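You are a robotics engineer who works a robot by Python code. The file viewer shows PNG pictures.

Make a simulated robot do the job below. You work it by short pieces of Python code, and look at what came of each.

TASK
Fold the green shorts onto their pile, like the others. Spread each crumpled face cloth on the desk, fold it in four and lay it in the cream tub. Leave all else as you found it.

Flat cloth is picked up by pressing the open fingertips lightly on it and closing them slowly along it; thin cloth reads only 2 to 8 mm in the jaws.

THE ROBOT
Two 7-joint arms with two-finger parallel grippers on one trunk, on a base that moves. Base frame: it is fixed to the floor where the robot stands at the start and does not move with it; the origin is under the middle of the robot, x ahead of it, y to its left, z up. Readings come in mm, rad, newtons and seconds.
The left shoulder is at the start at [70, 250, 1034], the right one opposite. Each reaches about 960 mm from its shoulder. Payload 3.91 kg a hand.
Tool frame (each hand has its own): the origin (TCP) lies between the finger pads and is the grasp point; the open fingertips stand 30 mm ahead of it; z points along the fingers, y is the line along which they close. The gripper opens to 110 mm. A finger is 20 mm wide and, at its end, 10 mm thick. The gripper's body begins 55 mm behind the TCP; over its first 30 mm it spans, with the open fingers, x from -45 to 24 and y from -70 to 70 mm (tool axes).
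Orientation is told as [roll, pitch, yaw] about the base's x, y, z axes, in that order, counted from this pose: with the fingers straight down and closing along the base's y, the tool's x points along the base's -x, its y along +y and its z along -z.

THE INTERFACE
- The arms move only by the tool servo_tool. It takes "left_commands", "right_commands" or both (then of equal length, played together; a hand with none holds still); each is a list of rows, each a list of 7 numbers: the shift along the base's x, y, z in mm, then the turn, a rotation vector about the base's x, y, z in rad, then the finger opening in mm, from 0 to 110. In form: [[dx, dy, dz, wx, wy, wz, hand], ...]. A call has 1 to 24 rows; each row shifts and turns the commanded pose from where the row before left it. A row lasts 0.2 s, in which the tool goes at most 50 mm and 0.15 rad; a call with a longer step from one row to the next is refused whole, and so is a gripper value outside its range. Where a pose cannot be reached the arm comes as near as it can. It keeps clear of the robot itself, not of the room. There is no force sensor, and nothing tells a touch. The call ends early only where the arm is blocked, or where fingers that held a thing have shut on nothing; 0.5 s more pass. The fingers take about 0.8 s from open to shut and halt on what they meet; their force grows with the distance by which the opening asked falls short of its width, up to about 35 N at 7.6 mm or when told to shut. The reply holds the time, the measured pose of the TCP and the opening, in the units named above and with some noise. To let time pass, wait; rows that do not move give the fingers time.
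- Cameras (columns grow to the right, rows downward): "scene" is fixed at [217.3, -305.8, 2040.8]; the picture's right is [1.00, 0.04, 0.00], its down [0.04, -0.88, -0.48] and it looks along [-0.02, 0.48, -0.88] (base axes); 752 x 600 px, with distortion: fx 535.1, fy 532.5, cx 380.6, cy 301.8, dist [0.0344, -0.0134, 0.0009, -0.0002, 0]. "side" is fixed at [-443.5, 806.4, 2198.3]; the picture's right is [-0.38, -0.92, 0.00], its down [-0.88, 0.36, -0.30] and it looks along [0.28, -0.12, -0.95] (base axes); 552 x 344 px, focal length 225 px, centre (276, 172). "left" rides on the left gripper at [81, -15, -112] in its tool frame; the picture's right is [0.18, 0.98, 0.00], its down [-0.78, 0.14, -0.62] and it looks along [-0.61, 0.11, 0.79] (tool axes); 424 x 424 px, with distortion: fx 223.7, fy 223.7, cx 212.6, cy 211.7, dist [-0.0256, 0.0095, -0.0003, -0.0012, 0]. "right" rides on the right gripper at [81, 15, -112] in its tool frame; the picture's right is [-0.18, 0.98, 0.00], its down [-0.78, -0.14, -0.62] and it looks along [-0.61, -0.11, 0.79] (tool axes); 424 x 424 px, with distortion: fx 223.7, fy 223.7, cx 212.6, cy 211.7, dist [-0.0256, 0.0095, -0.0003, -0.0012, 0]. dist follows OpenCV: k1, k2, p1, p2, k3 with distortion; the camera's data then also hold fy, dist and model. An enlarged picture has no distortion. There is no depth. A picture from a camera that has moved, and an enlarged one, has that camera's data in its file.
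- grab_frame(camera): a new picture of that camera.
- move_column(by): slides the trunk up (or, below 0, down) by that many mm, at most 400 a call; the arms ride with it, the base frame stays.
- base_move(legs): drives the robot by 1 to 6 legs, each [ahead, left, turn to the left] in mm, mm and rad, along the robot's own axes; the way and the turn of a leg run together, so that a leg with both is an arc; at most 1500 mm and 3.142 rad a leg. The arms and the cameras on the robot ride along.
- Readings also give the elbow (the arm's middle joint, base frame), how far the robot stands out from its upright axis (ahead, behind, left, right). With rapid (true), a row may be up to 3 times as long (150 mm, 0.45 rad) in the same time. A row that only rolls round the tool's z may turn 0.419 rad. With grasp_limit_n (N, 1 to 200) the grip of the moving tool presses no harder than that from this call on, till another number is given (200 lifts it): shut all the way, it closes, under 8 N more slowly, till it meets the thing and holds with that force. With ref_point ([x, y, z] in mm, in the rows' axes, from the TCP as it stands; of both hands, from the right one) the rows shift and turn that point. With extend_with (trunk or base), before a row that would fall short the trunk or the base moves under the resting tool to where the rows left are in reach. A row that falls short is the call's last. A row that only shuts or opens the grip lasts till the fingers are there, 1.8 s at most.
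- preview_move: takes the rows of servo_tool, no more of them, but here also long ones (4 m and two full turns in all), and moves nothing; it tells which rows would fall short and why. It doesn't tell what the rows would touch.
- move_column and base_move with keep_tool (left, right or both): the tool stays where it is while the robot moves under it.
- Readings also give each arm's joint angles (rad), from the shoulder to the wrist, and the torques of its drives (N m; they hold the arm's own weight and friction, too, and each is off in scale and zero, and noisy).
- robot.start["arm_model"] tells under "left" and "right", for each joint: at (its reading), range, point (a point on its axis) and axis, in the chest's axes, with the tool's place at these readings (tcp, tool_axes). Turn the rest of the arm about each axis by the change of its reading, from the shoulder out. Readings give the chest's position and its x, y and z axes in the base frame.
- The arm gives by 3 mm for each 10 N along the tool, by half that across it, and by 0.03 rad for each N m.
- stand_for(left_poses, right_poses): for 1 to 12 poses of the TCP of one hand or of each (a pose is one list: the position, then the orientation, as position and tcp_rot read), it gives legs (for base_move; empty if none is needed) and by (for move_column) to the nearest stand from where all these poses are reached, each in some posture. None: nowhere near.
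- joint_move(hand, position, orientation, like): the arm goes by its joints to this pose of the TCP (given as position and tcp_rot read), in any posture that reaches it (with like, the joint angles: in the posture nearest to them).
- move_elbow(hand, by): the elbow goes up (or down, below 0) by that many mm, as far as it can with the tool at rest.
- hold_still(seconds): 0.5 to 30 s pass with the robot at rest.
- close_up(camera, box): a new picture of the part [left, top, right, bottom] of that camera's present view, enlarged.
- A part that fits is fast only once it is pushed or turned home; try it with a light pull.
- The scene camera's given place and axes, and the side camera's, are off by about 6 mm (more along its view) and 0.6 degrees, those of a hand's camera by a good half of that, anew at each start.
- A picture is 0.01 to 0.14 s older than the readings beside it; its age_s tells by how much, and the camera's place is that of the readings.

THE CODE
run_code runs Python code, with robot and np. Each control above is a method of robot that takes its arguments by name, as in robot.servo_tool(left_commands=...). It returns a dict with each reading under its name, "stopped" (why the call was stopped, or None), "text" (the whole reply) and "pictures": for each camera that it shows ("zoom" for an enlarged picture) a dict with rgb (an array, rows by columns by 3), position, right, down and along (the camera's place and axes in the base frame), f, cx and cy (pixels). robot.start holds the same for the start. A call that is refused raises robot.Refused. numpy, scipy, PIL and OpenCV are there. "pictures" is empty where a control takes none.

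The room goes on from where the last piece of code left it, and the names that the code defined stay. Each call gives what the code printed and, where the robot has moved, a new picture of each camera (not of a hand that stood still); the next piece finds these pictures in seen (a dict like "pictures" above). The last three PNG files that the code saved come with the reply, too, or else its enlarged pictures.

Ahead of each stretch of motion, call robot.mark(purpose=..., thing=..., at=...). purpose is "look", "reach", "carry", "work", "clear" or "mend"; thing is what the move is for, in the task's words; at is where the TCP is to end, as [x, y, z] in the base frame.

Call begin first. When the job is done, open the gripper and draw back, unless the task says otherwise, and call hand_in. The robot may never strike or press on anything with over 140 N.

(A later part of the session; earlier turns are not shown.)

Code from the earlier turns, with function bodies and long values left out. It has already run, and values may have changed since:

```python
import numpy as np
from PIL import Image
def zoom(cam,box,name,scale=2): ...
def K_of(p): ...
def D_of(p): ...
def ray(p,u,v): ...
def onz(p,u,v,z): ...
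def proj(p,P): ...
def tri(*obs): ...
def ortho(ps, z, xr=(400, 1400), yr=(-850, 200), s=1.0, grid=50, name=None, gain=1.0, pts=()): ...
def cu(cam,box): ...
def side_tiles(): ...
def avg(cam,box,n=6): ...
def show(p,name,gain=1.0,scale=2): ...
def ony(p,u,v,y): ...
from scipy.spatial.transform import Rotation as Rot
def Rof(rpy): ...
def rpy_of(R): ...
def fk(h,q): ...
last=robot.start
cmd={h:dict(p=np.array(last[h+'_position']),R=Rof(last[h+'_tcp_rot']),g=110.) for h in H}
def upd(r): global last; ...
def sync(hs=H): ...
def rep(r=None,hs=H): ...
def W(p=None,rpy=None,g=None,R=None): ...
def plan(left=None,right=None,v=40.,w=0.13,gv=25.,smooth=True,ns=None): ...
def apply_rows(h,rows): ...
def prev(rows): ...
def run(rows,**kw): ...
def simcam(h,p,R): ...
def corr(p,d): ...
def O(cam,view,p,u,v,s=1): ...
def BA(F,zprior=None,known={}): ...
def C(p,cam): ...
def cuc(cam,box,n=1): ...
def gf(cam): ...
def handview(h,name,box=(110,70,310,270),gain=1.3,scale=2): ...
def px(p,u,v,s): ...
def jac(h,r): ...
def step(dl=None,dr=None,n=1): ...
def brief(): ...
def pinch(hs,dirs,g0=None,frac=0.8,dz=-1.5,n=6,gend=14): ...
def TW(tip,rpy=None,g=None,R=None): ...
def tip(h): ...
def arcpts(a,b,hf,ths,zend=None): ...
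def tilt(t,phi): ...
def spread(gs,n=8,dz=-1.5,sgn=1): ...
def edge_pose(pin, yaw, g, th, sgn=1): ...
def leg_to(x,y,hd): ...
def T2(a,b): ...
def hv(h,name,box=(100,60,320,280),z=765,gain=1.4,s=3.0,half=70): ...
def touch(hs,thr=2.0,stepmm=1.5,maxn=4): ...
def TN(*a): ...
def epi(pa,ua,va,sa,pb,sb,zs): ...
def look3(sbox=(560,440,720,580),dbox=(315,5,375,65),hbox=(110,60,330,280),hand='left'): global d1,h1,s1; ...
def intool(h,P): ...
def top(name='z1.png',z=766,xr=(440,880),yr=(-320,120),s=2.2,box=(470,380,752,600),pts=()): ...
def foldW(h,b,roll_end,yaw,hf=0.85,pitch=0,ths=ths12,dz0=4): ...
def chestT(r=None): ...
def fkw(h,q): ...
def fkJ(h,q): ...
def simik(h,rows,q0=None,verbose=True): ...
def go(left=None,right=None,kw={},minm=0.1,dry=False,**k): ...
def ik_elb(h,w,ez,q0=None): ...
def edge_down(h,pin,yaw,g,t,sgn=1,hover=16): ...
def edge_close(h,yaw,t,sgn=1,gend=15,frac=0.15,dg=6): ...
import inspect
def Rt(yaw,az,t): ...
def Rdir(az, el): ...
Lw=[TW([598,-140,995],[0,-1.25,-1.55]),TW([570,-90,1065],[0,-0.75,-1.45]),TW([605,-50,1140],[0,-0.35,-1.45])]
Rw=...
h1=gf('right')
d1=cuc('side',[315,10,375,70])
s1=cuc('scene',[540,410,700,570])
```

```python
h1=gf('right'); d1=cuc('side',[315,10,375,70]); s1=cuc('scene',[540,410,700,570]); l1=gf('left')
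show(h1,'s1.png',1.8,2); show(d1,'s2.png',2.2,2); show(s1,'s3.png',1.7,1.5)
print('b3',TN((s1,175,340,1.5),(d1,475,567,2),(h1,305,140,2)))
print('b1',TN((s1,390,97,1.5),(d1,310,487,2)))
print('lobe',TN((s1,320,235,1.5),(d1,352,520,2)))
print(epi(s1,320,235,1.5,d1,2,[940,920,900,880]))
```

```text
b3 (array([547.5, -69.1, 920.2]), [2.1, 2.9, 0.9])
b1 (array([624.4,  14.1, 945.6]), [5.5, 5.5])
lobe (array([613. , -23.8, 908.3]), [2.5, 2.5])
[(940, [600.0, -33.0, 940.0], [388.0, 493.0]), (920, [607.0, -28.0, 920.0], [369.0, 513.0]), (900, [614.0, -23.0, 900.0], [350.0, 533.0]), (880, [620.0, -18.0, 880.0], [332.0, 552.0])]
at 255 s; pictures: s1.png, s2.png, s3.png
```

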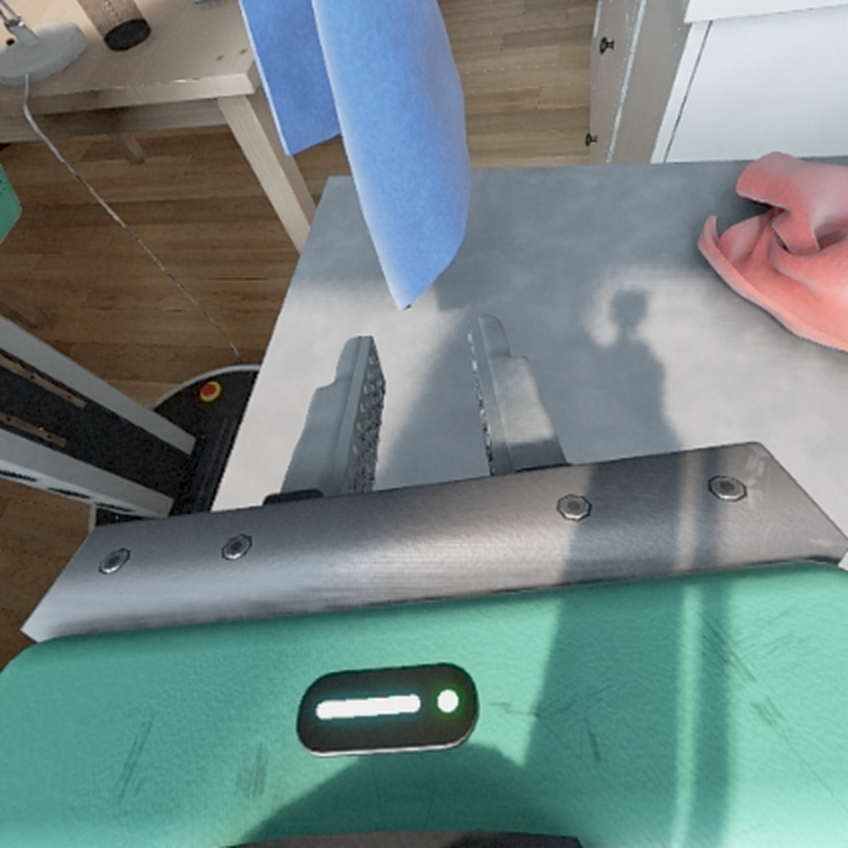

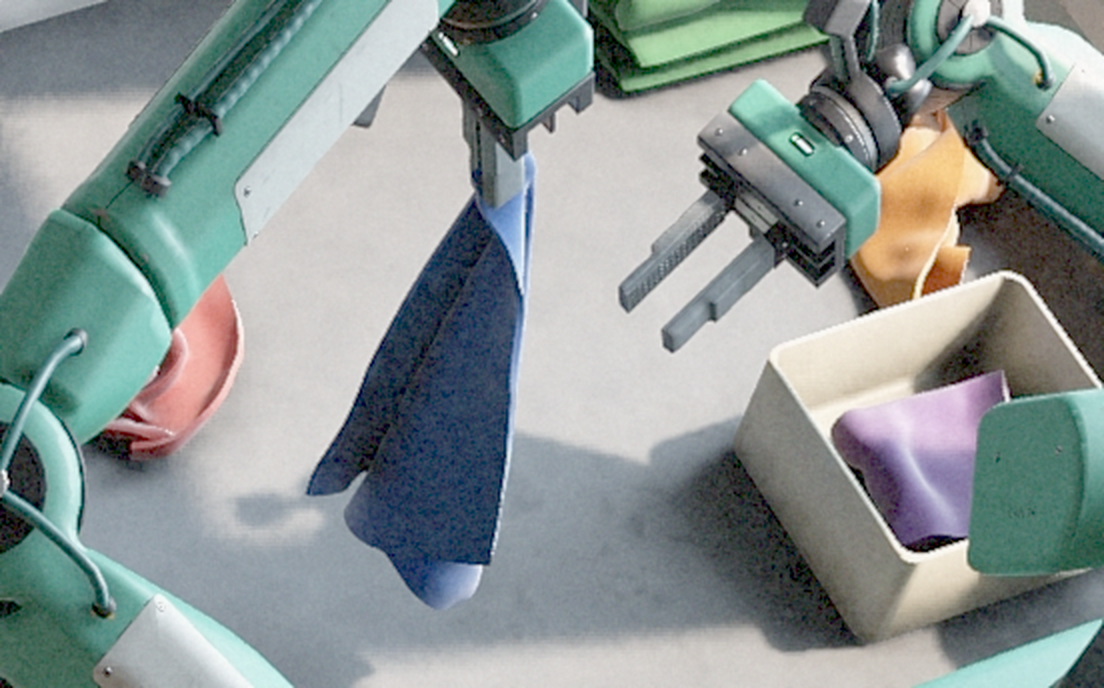

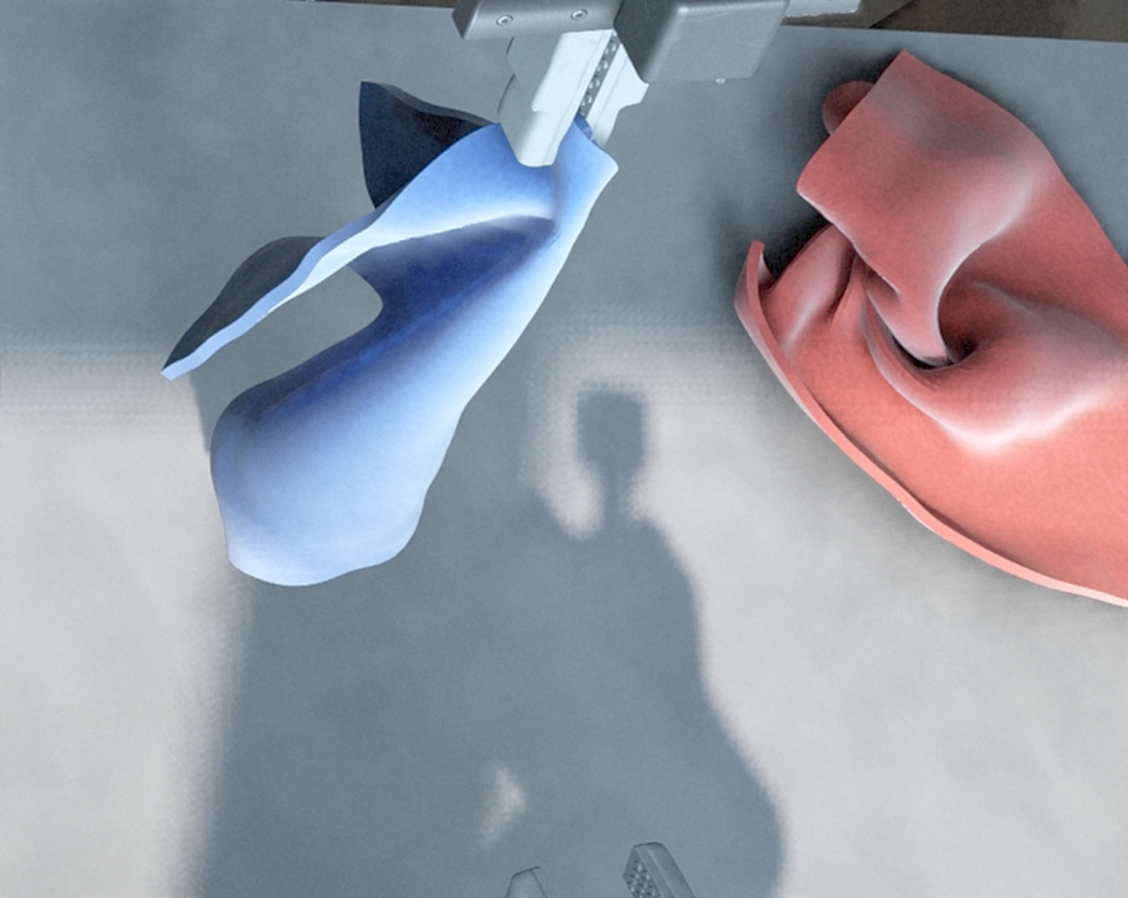

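```python
robot.mark(purpose="work",thing="blue face cloth",at=[640,-95,1190])
R0=cmd['left']['R']; Rn=Rot.from_rotvec([0,0,1.05]).as_matrix()@R0
ok=go(left=[TW([625,-75,1152],R=Rot.from_rotvec([0,0,0.52]).as_matrix()@R0),TW([648,-100,1162],R=Rn)],v=15,w=0.09)
robot.hold_still(seconds=2)
rep()
h1=gf('right'); d1=cuc('side',[320,5,380,65]); s1=cuc('scene',[570,430,720,590])
show(h1,'s1.png',1.8,2); show(d1,'s2.png',2.2,2); show(s1,'s3.png',1.7,1.5)
```

```text
left [639.0, -97.1, 1189.0] [0.011, -0.347, -0.405] gap 2.6 cmd [ 638.5  -96.  1190.2] elb [432.1, 259.2, 1281.9] 
    q [2.297, 0.396, -1.642, 1.567, 1.986, -1.536, 0.785] tq [22.64, 0.0, 6.64, -4.11, -0.37, 0.13, -0.07]
right [660.3, -271.2, 964.5] [-0.007, 1.104, -1.354] gap 30.6 cmd [ 660.9 -271.1  963.6] elb [421.9, -658.9, 933.9] 
    q [1.175, 0.822, -0.951, 1.682, -0.88, 1.299, -1.018] tq [22.57, 4.36, 10.42, 3.06, 0.46, -0.46, -0.05]
base [78.6, -130.1, 0.008] chest [85.8, -130.3, 1033.4] t 259.3
at 263 s; pictures: scene, left, side, s1.png, s2.png, s3.png
```

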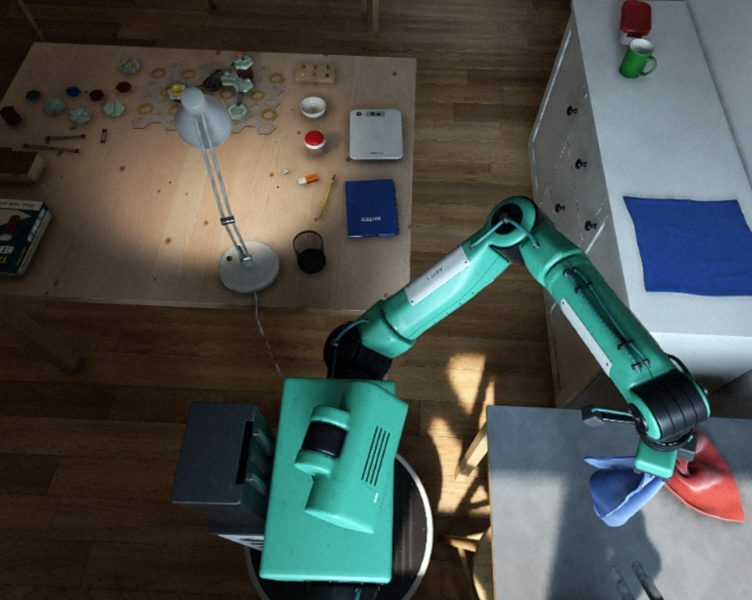

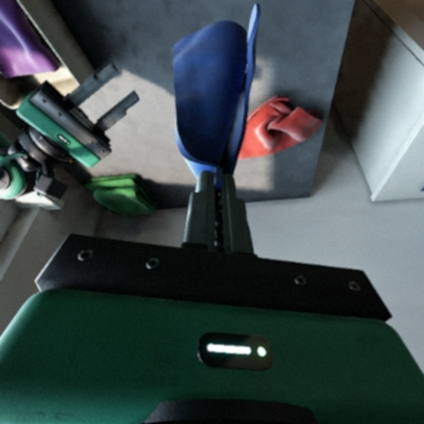

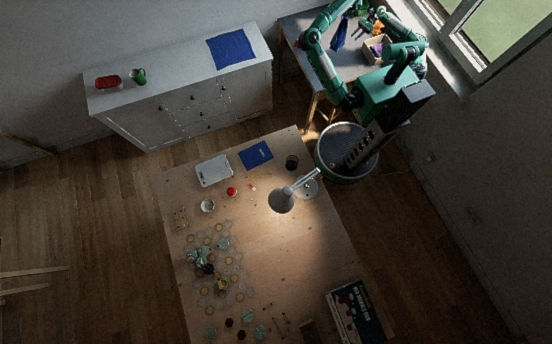

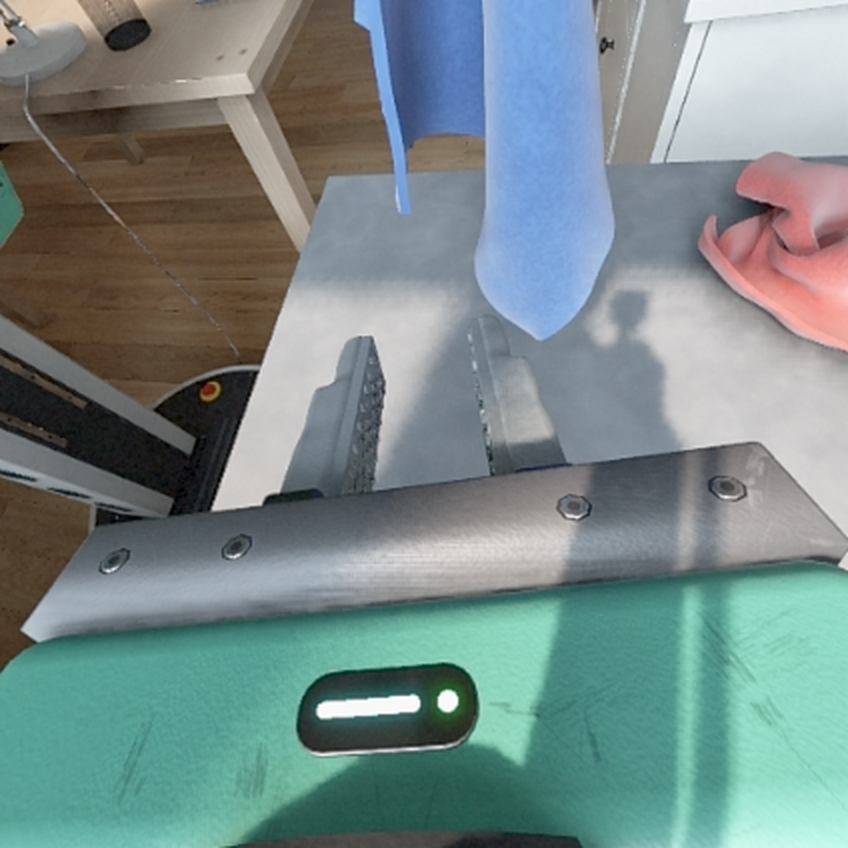

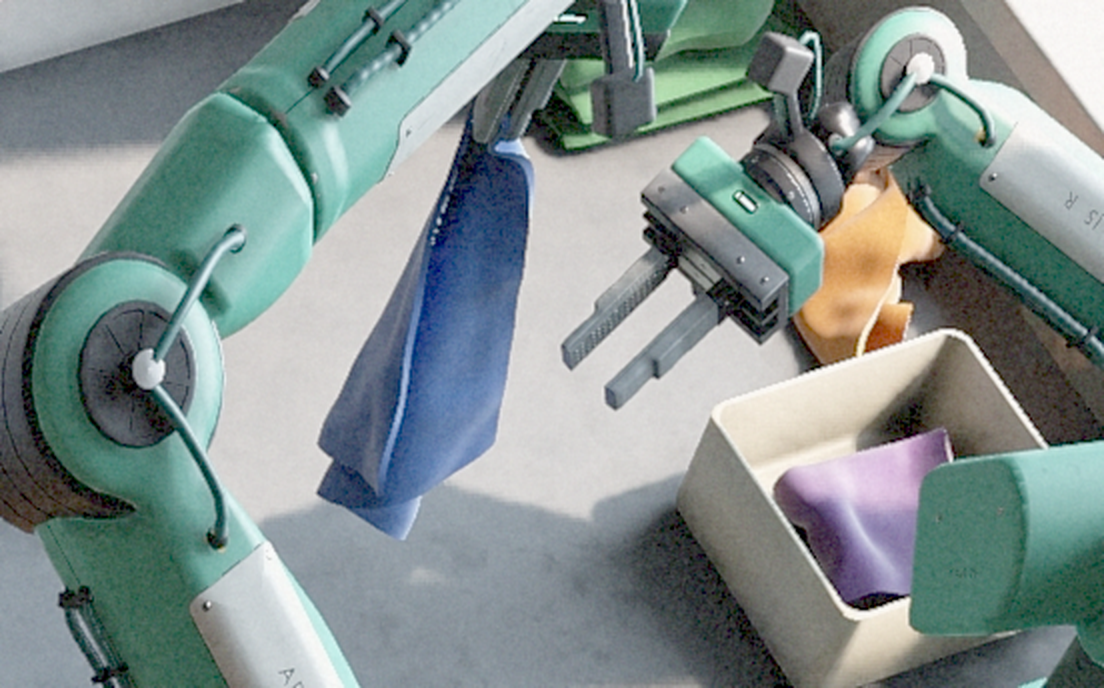

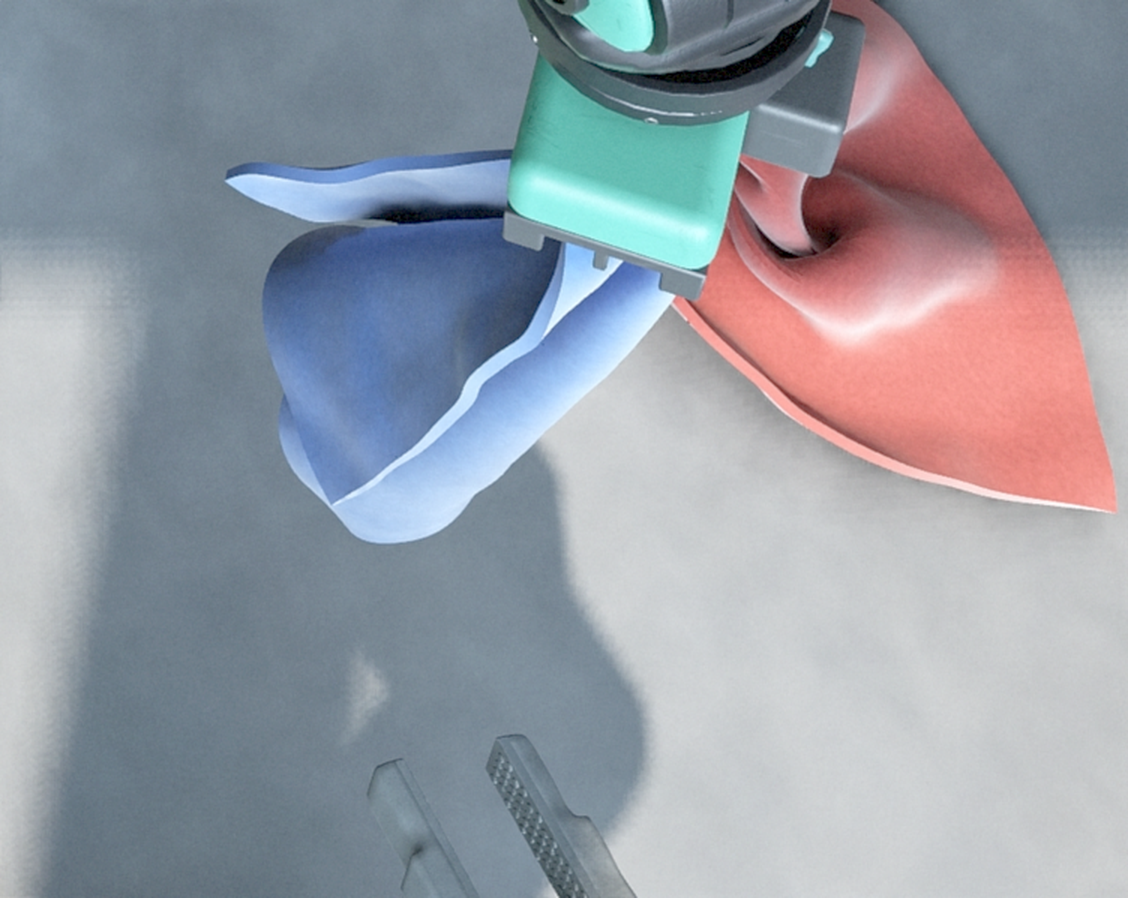

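```python
P=TN((s1,335,505,1.5),(d1,495,440,2),(h1,404,212,2)); print(P, intool('right',P[0]))
ims=[]
for i in range(6):
    p=gf('right'); ims.append(p['rgb'][40:190,160:300])
im=Image.fromarray(np.vstack([np.hstack(ims[:3]),np.hstack(ims[3:])])); im=im.resize((im.width*3,im.height*3),Image.LANCZOS); im.save('s1.png')
```

```text
(array([ 633.7, -161.9,  943.9]), [2.3, 2.2, 2.6]) [ 39.7 -32.2 102.3]
at 267 s; pictures: s1.png
```

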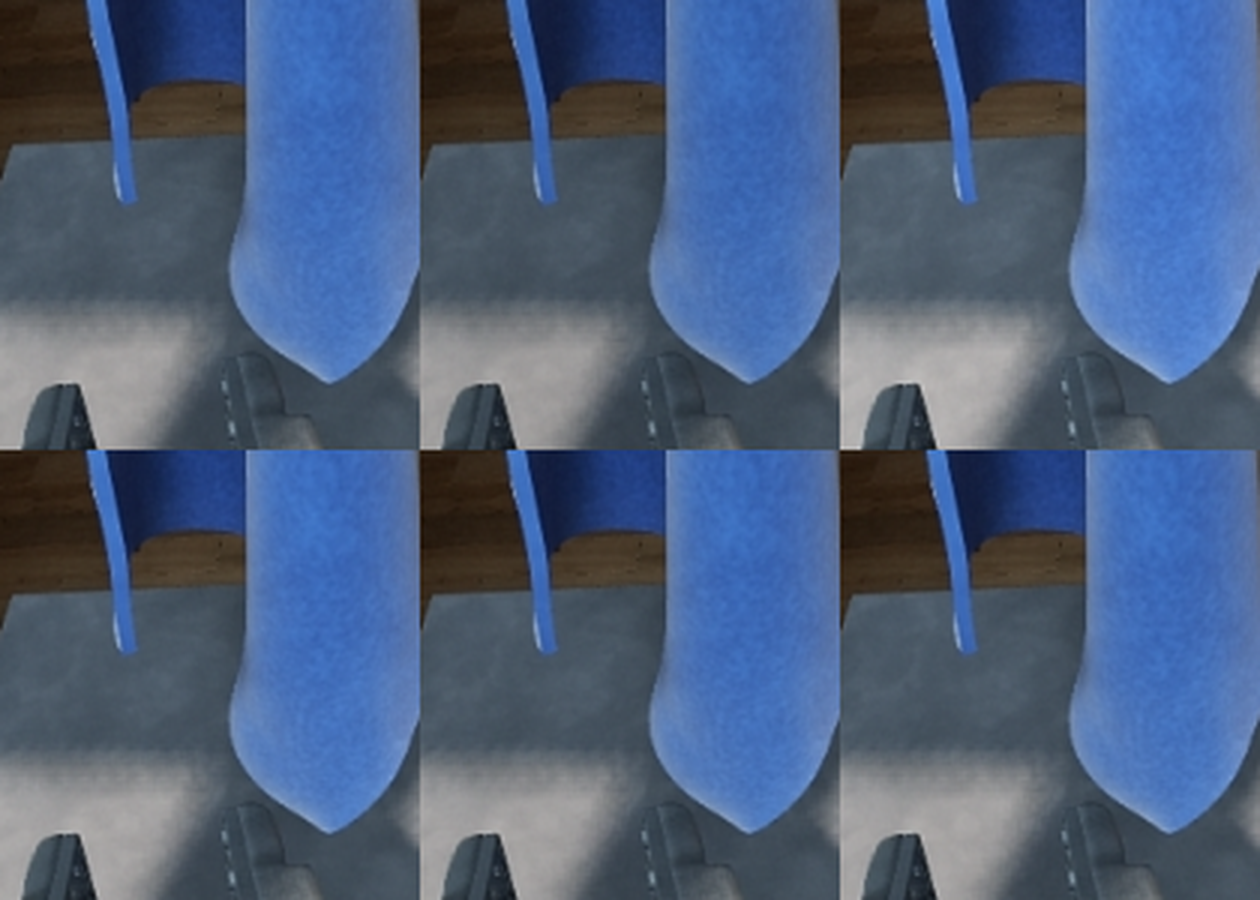

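```python
h1=gf('right'); d1=cuc('side',[320,5,380,65]); s1=cuc('scene',[570,430,720,590])
show(h1,'s1.png',1.8,2); show(d1,'s2.png',2.2,2); show(s1,'s3.png',1.7,1.5)
print(cmd['right']['R'].round(3),cmd['right']['p'], (P[0]-cmd['right']['p'])@cmd['right']['R'])
```

```text
[[-0.099  0.976 -0.195]
 [ 0.443  0.219  0.87 ]
 [ 0.891 -0.    -0.454]] [ 660.85541114 -271.08715514  963.60788364] [ 33.45834742  -2.58345182 109.18569798]
at 267 s; pictures: s1.png, s2.png, s3.png
```

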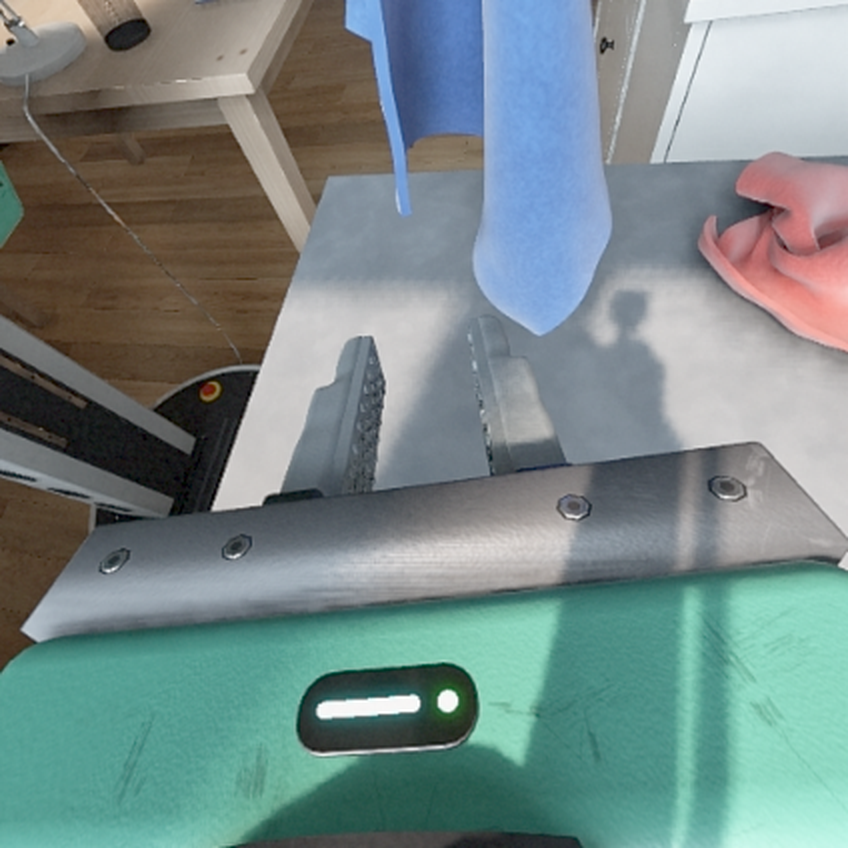

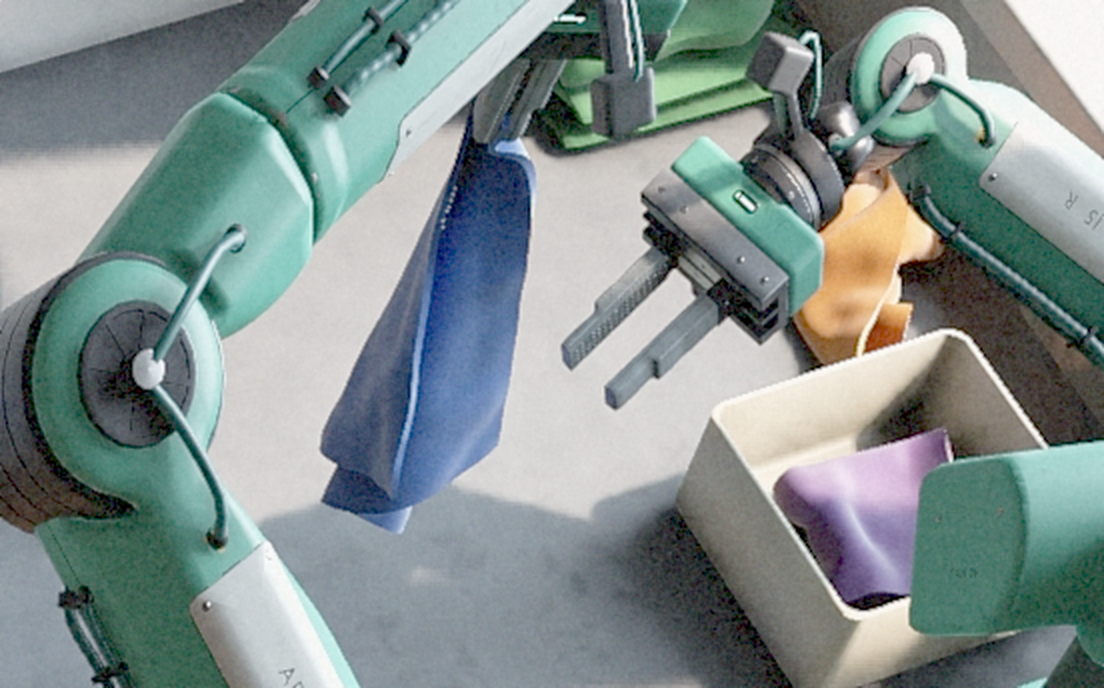

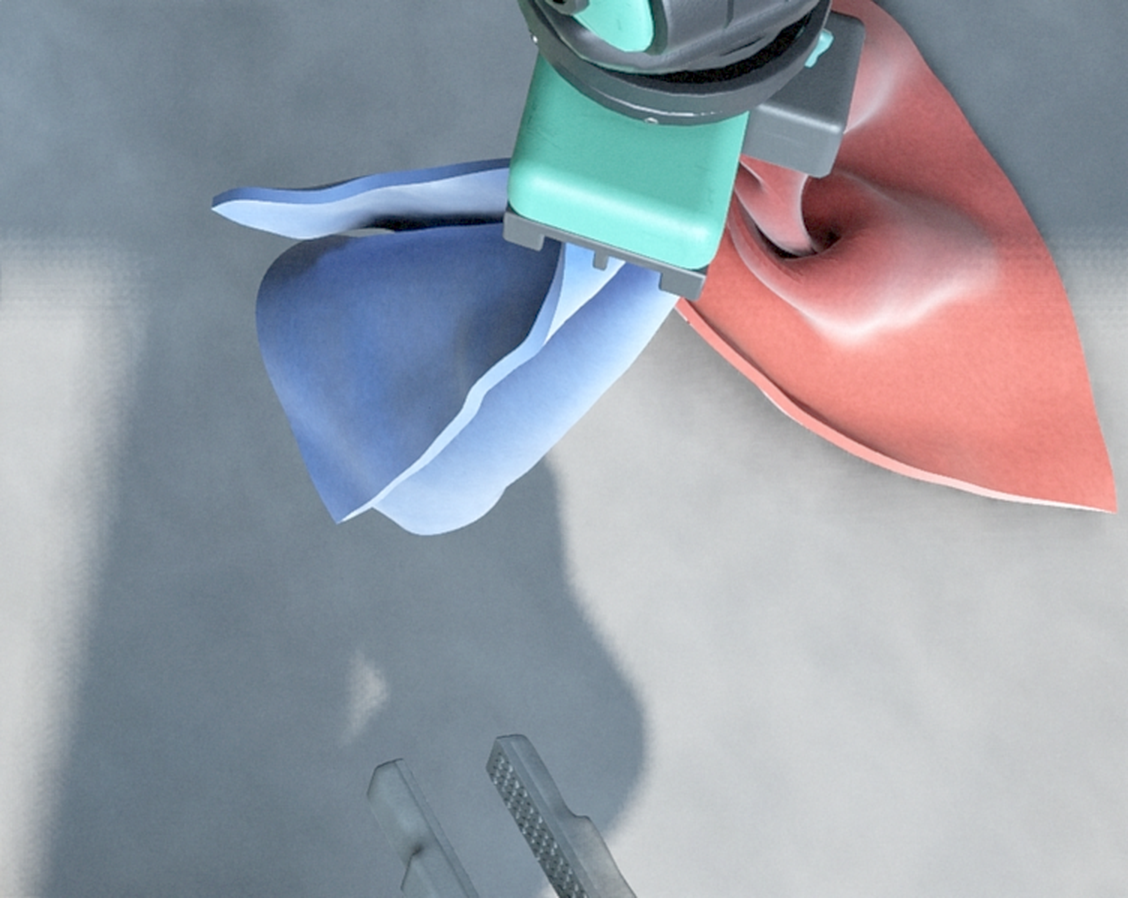

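```python
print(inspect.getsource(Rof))
R0=np.diag([-1.,1,-1])
print(intool('right',P[0]), np.abs(Rof(last['right_tcp_rot'])-cmd['right']['R']).max(), np.abs(Rof(last['left_tcp_rot'])-cmd['left']['R']).max())
import types,dis
G_=set()
def gl(code):
    for i in dis.get_instructions(code):
        if i.opname=='LOAD_GLOBAL': G_.add(i.argval)
    for c in code.co_consts:
        if isinstance(c,types.CodeType): gl(c)
for k,v in list(globals().items()):
    if isinstance(v,types.FunctionType) and v.__globals__ is globals(): gl(v.__code__)
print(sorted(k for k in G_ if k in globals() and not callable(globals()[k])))
Pb=TN((s1,338,522,1.5),(d1,499,443,2),(h1,404,214,2)); print(Pb,intool('right',Pb[0]), proj(h1,[Pb[0]])*2)
```

```text
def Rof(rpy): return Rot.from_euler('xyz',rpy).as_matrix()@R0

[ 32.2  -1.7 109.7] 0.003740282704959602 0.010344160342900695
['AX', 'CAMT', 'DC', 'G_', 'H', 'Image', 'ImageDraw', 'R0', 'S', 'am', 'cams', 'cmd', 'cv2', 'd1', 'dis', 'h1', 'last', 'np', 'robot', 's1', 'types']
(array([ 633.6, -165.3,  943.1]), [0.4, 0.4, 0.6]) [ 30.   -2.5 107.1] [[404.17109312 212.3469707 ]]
at 267 s; pictures: none, as the robot has not moved
```

```python
robot.mark(purpose="reach",thing="blue face cloth",at=[635,-166,961])
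Rc=cmd['right']['R']; t=tip('right')
ok=go(right=[TW(t+Rc@[36,-2.5,48],R=Rc,g=28),TW(t+Rc@[46,-2.5,98],R=Rc,g=28)],v=[25,17],dry=True)
rows=plan(right=[TW(t+Rc@[36,-2.5,48],R=Rc,g=28),TW(t+Rc@[46,-2.5,98],R=Rc,g=28)],v=[25,17])
mg,E,Q=simik('right',rows['right'],verbose=False)
if mg.min()>0.1 and E[:,2].min()>915:
    run(rows); rep()
    h1=cuc('right',[130,60,310,250]); show(h1,'s1.png',1.6,2)
    d1=cuc('side',[330,15,370,55]); show(d1,'s2.png',2.0,2)
```

```text
sim right: margins [1.76 1.07 1.53 0.75 1.85 0.74 2.02] q_end [ 1.21  0.67 -1.04  1.77 -1.01  1.13 -0.86] elbow_end [ 462. -613.  928.] min y -650 min z 928
NOT RUN: every row is in reach (limit warning)
left [638.0, -96.8, 1188.9] [0.011, -0.347, -0.405] gap 2.6 cmd [ 638.5  -96.  1190.2] elb [432.0, 259.2, 1282.7] 
    q [2.297, 0.398, -1.642, 1.571, 1.986, -1.536, 0.787] tq [24.15, -0.51, 6.17, -4.96, -0.34, 0.2, 0.09]
right [634.0, -165.9, 960.7] [-0.011, 1.108, -1.358] gap 27.6 cmd [ 634.7 -166.1  960.2] elb [461.3, -615.0, 929.9] 
    q [1.211, 0.679, -1.044, 1.778, -1.0, 1.115, -0.852] tq [22.89, 2.8, 10.9, 3.14, 0.44, -0.58, -0.06]
base [78.6, -130.1, 0.008] chest [85.8, -130.2, 1033.5] t 268.7
at 269 s; pictures: scene, right, side, s1.png, s2.png
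```

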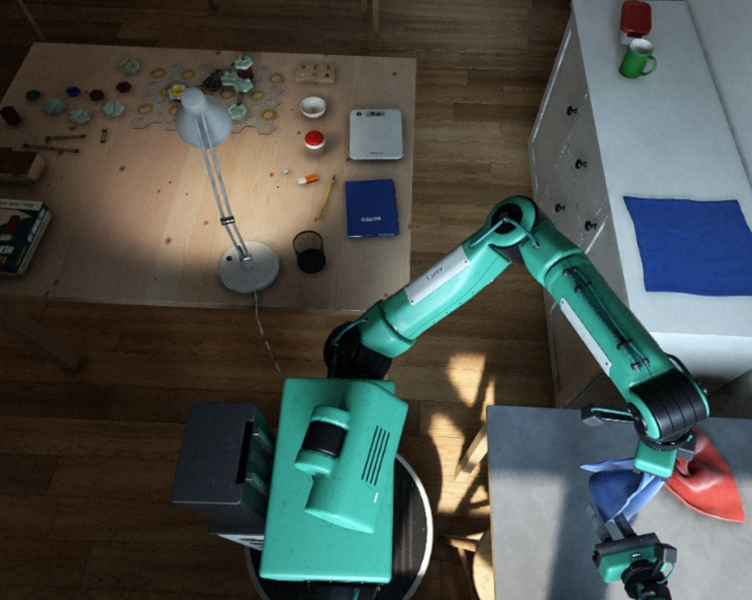

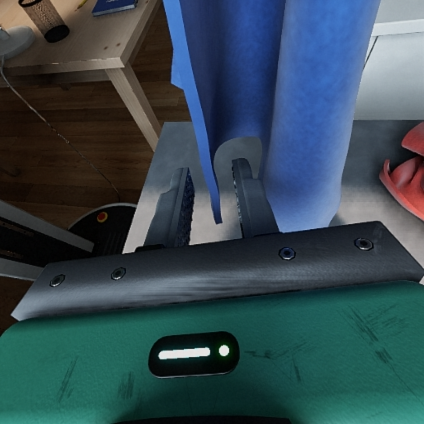

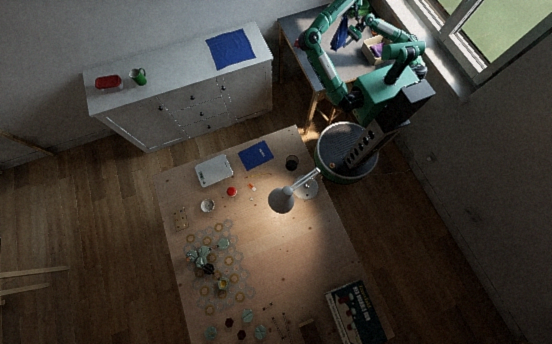

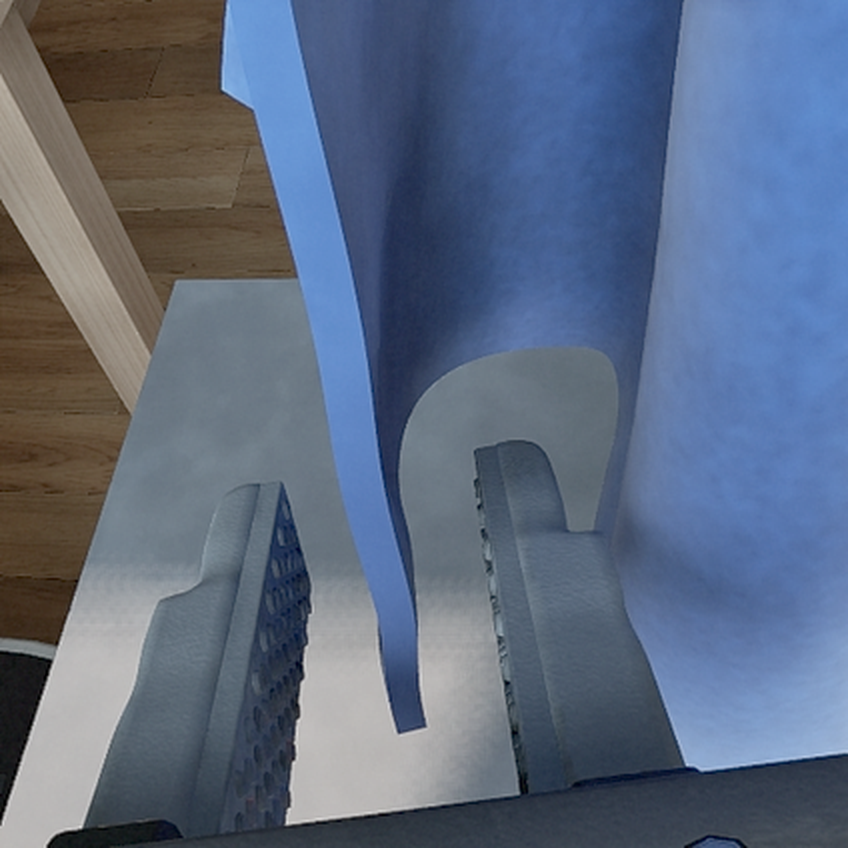

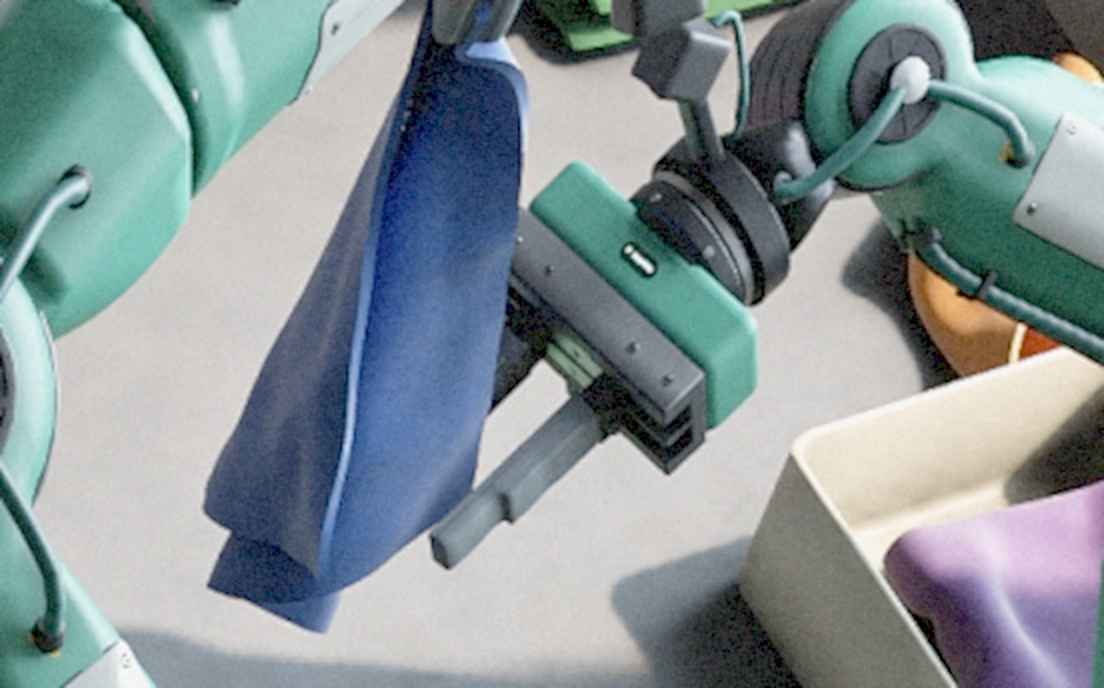

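```python
run({'right':np.array([[0,0,0,0,0,0,0.]])}); brief()
Lw=[TW([625,-65,1150],R=Rt(0.25,-0.75,0.45)),TW([590,-30,1115],R=Rt(0.9,-1.15,0.65)),TW([550,-10,1060],R=Rt(1.45,-1.5,0.9))]
Rw=[TW([612,-180,975],[0,0.8,-1.42]),TW([585,-218,1020],[0,0.4,-1.5]),TW([550,-222,1060],[0,0.12,-1.57])]
tp=lambda a:a['p']+30*a['R'][:,2]
print([round(float(np.linalg.norm(tp(a)-tp(b)))) for a,b in zip(Lw,Rw)])
go(left=Lw,right=Rw,v=30,dry=True)
Lw2=[TW([x,-10,z],R=Rt(1.45,-1.5,0.9)) for x,z in((505,1000),(560,950),(690,830),(752,775))]
Rw2=[TW([x,-222,z],[0,0.05,-1.57]) for x,z in((505,1000),(560,950),(690,830),(752,775))]
go(left=Lw+Lw2,right=Rw+Rw2,v=30,dry=True)
```

```text
left [638.1, -96.6, 1188.8] dz -1.4 gap 2.6 tq [23.85, -0.96, 7.27, -4.52] | right [634.3, -165.5, 961.2] dz 1.0 gap 3.0 tq [23.32, 1.89, 10.45, 2.84]
[210, 211, 212]
 sim left: margins [0.65 0.83 0.79 0.42 0.43 0.5  0.68] q_end [ 2.14  1.06 -1.77  2.09  2.43 -0.91  2.32] elbow_end [ 328.  463. 1144.] min y 270 min z 1144
 sim right: margins [1.09 1.   1.3  0.62 1.68 0.2  2.19] q_end [ 1.88  0.6  -1.27  1.89 -1.14  1.8  -0.15] elbow_end [ 479. -586. 1144.] min y -635 min z 941
NOT RUN: every row is in reach 
 sim left: margins [0.65 0.83 0.67 0.24 0.41 0.5  0.64] q_end [ 1.52  0.74 -1.81  1.45  2.46 -0.8   1.67] elbow_end [ 457.  379. 1012.] min y 270 min z 1012
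 sim right: margins [1.09 0.83 1.01 0.43 1.26 0.2  2.19] q_end [ 1.5   0.43 -1.56  1.39 -1.6   1.5  -0.61] elbow_end [ 526. -526. 1007.] min y -635 min z 941
NOT RUN: every row is in reach
at 270 s; pictures: scene, right, side
```

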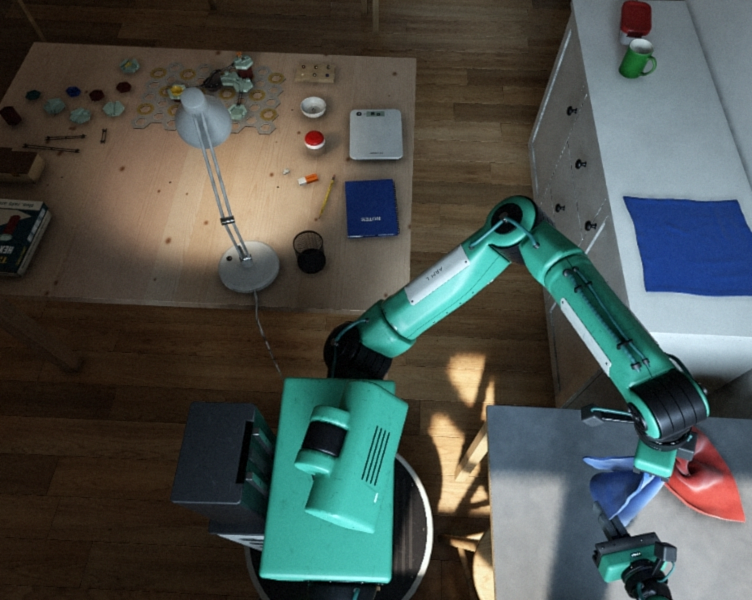

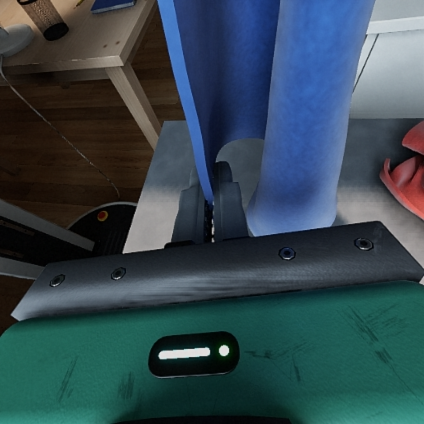

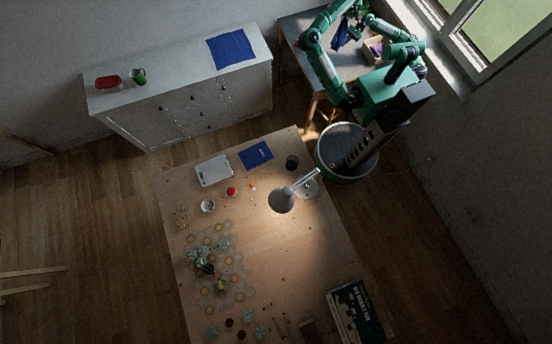

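```python
robot.mark(purpose="work",thing="blue face cloth",at=[550,-222,1090])
ok=go(left=Lw,right=Rw,v=30)
rep()
d1=cuc('side',[310,10,385,80]); show(d1,'s2.png',2.0,2)
s1=cuc('scene',[490,380,720,600]); show(s1,'s3.png',1.6,1.5)
```

```text
left [548.1, 13.1, 1076.9] [-0.229, 0.88, 1.339] gap 2.6 cmd [ 548.3   13.4 1078.6] elb [326.9, 463.2, 1143.1] 
    q [2.138, 1.068, -1.768, 2.096, 2.436, -0.916, 2.327] tq [18.58, -6.48, 7.69, -2.58, 0.13, 0.54, 0.07]
right [549.8, -225.7, 1091.2] [-0.003, 0.12, -1.571] gap 3.0 cmd [ 550.  -225.6 1089.8] elb [473.0, -588.9, 1153.0] 
    q [1.913, 0.607, -1.297, 1.897, -1.114, 1.784, -0.154] tq [20.7, -0.73, 9.51, -2.96, -0.19, 0.05, 0.0]
base [78.6, -130.1, 0.008] chest [85.7, -128.8, 1033.3] t 274.9
at 276 s; pictures: scene, right, left, side, s2.png, s3.png
```

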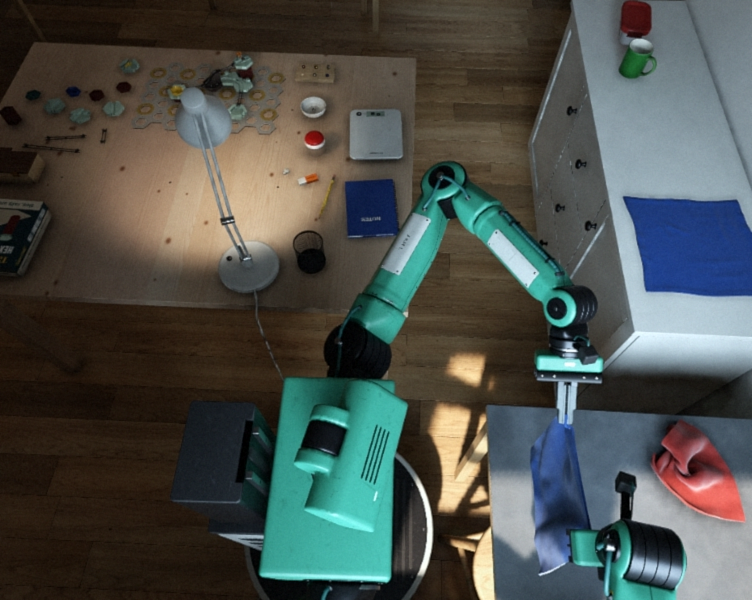

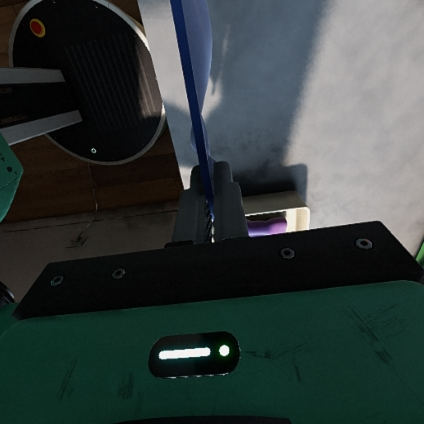

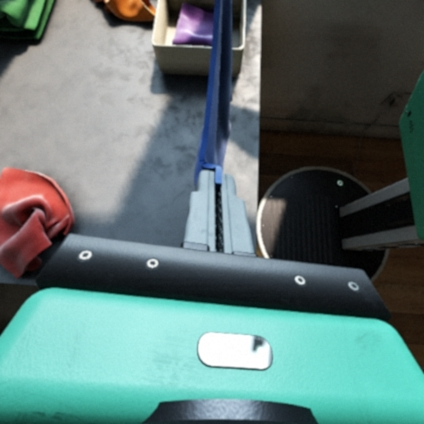

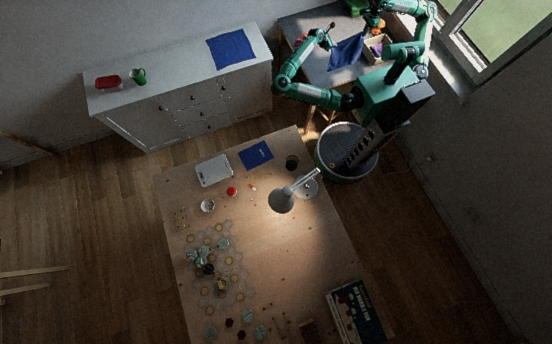

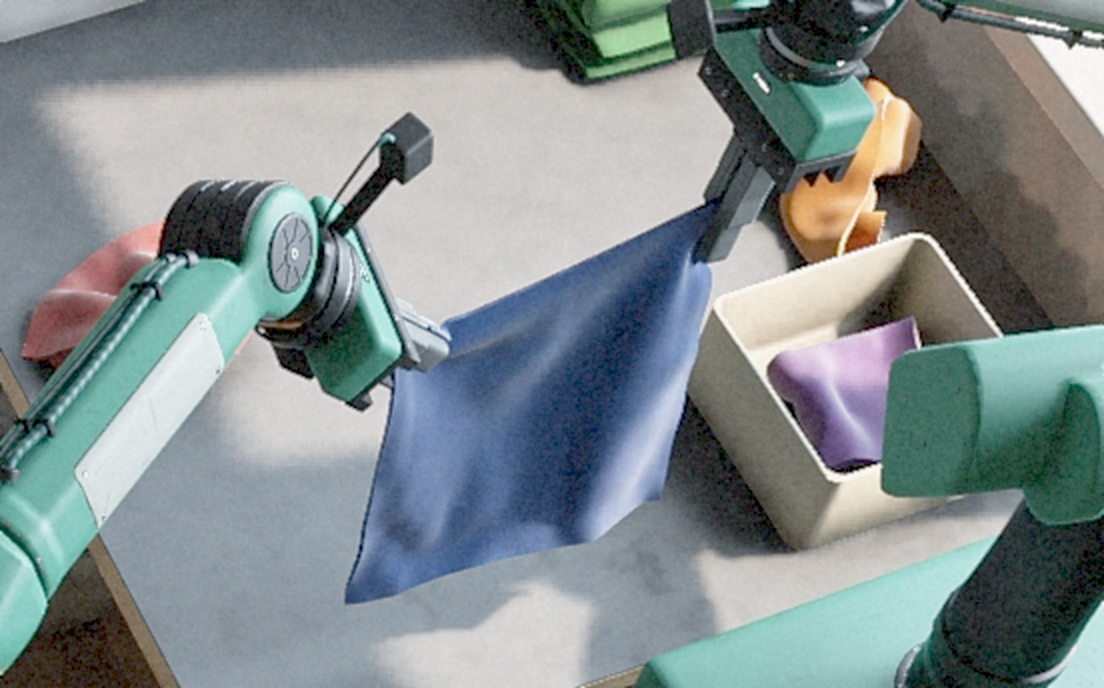

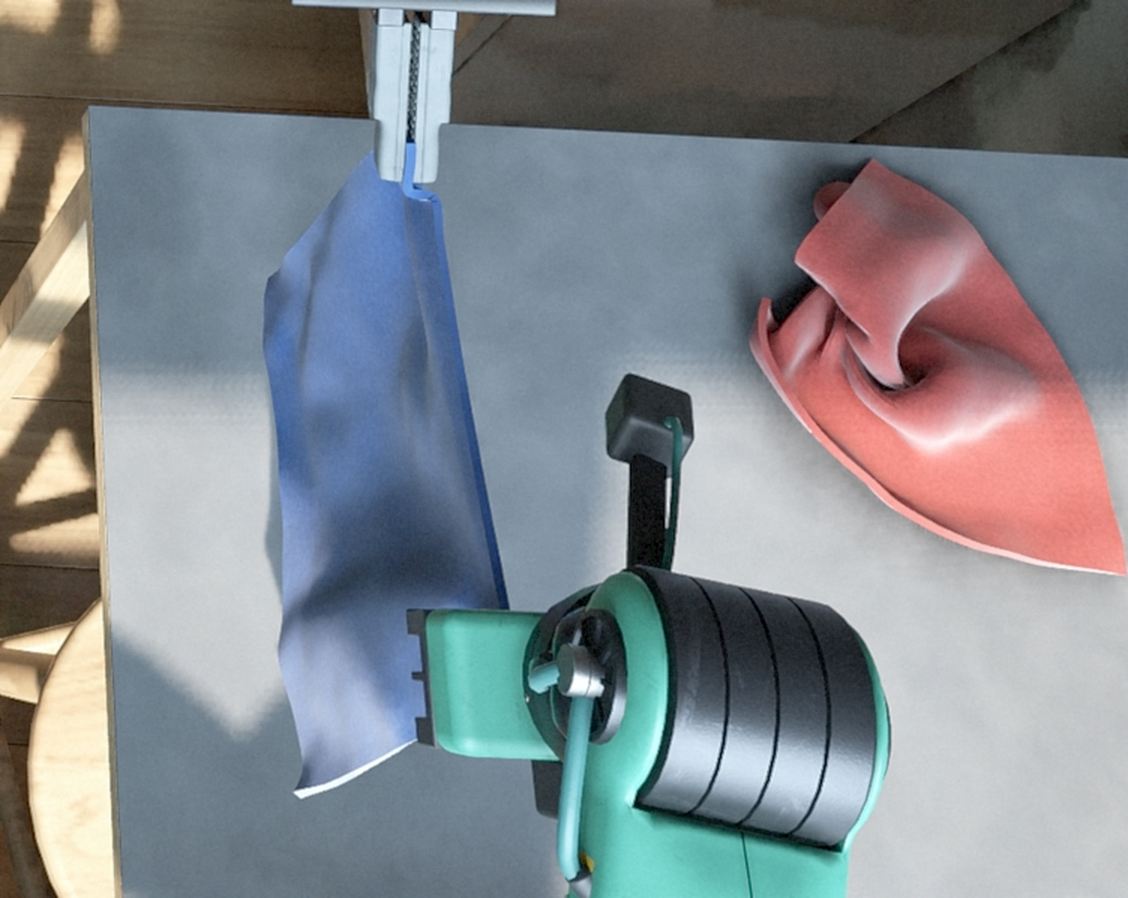

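```python
robot.mark(purpose="work",thing="blue face cloth",at=[752,-227,802])
RL=cmd['left']['R']
Lw2=[TW([515,-12,1003],R=RL),TW([562,-13,953],R=RL),TW([690,-15,835],R=Rt(1.47,-1.52,0.82)),TW([752,-15,777],R=Rt(1.5,-1.55,0.75))]
Rw2=[TW([515,-224,1003],[0,0.1,-1.57]),TW([562,-225,953],[0,0.08,-1.57]),TW([690,-227,833],[-0.12,0.03,-1.57]),TW([752,-227,772],[-0.25,0,-1.57])]
ok=go(left=Lw2,right=Rw2,v=[25,30,35,25])
brief()
p=top('s1.png')
d1=cuc('side',[310,10,385,80]); show(d1,'s2.png',1.6,2)
```

```text
left [751.3, 4.6, 796.9] dz -2.1 gap 2.6 tq [29.1, -0.68, 7.68, 1.23] | right [758.7, -227.2, 802.1] dz 1.0 gap 3.0 tq [29.49, 0.7, 9.18, 1.05]
at 279 s; pictures: scene, right, left, side, s1.png, s2.png
```

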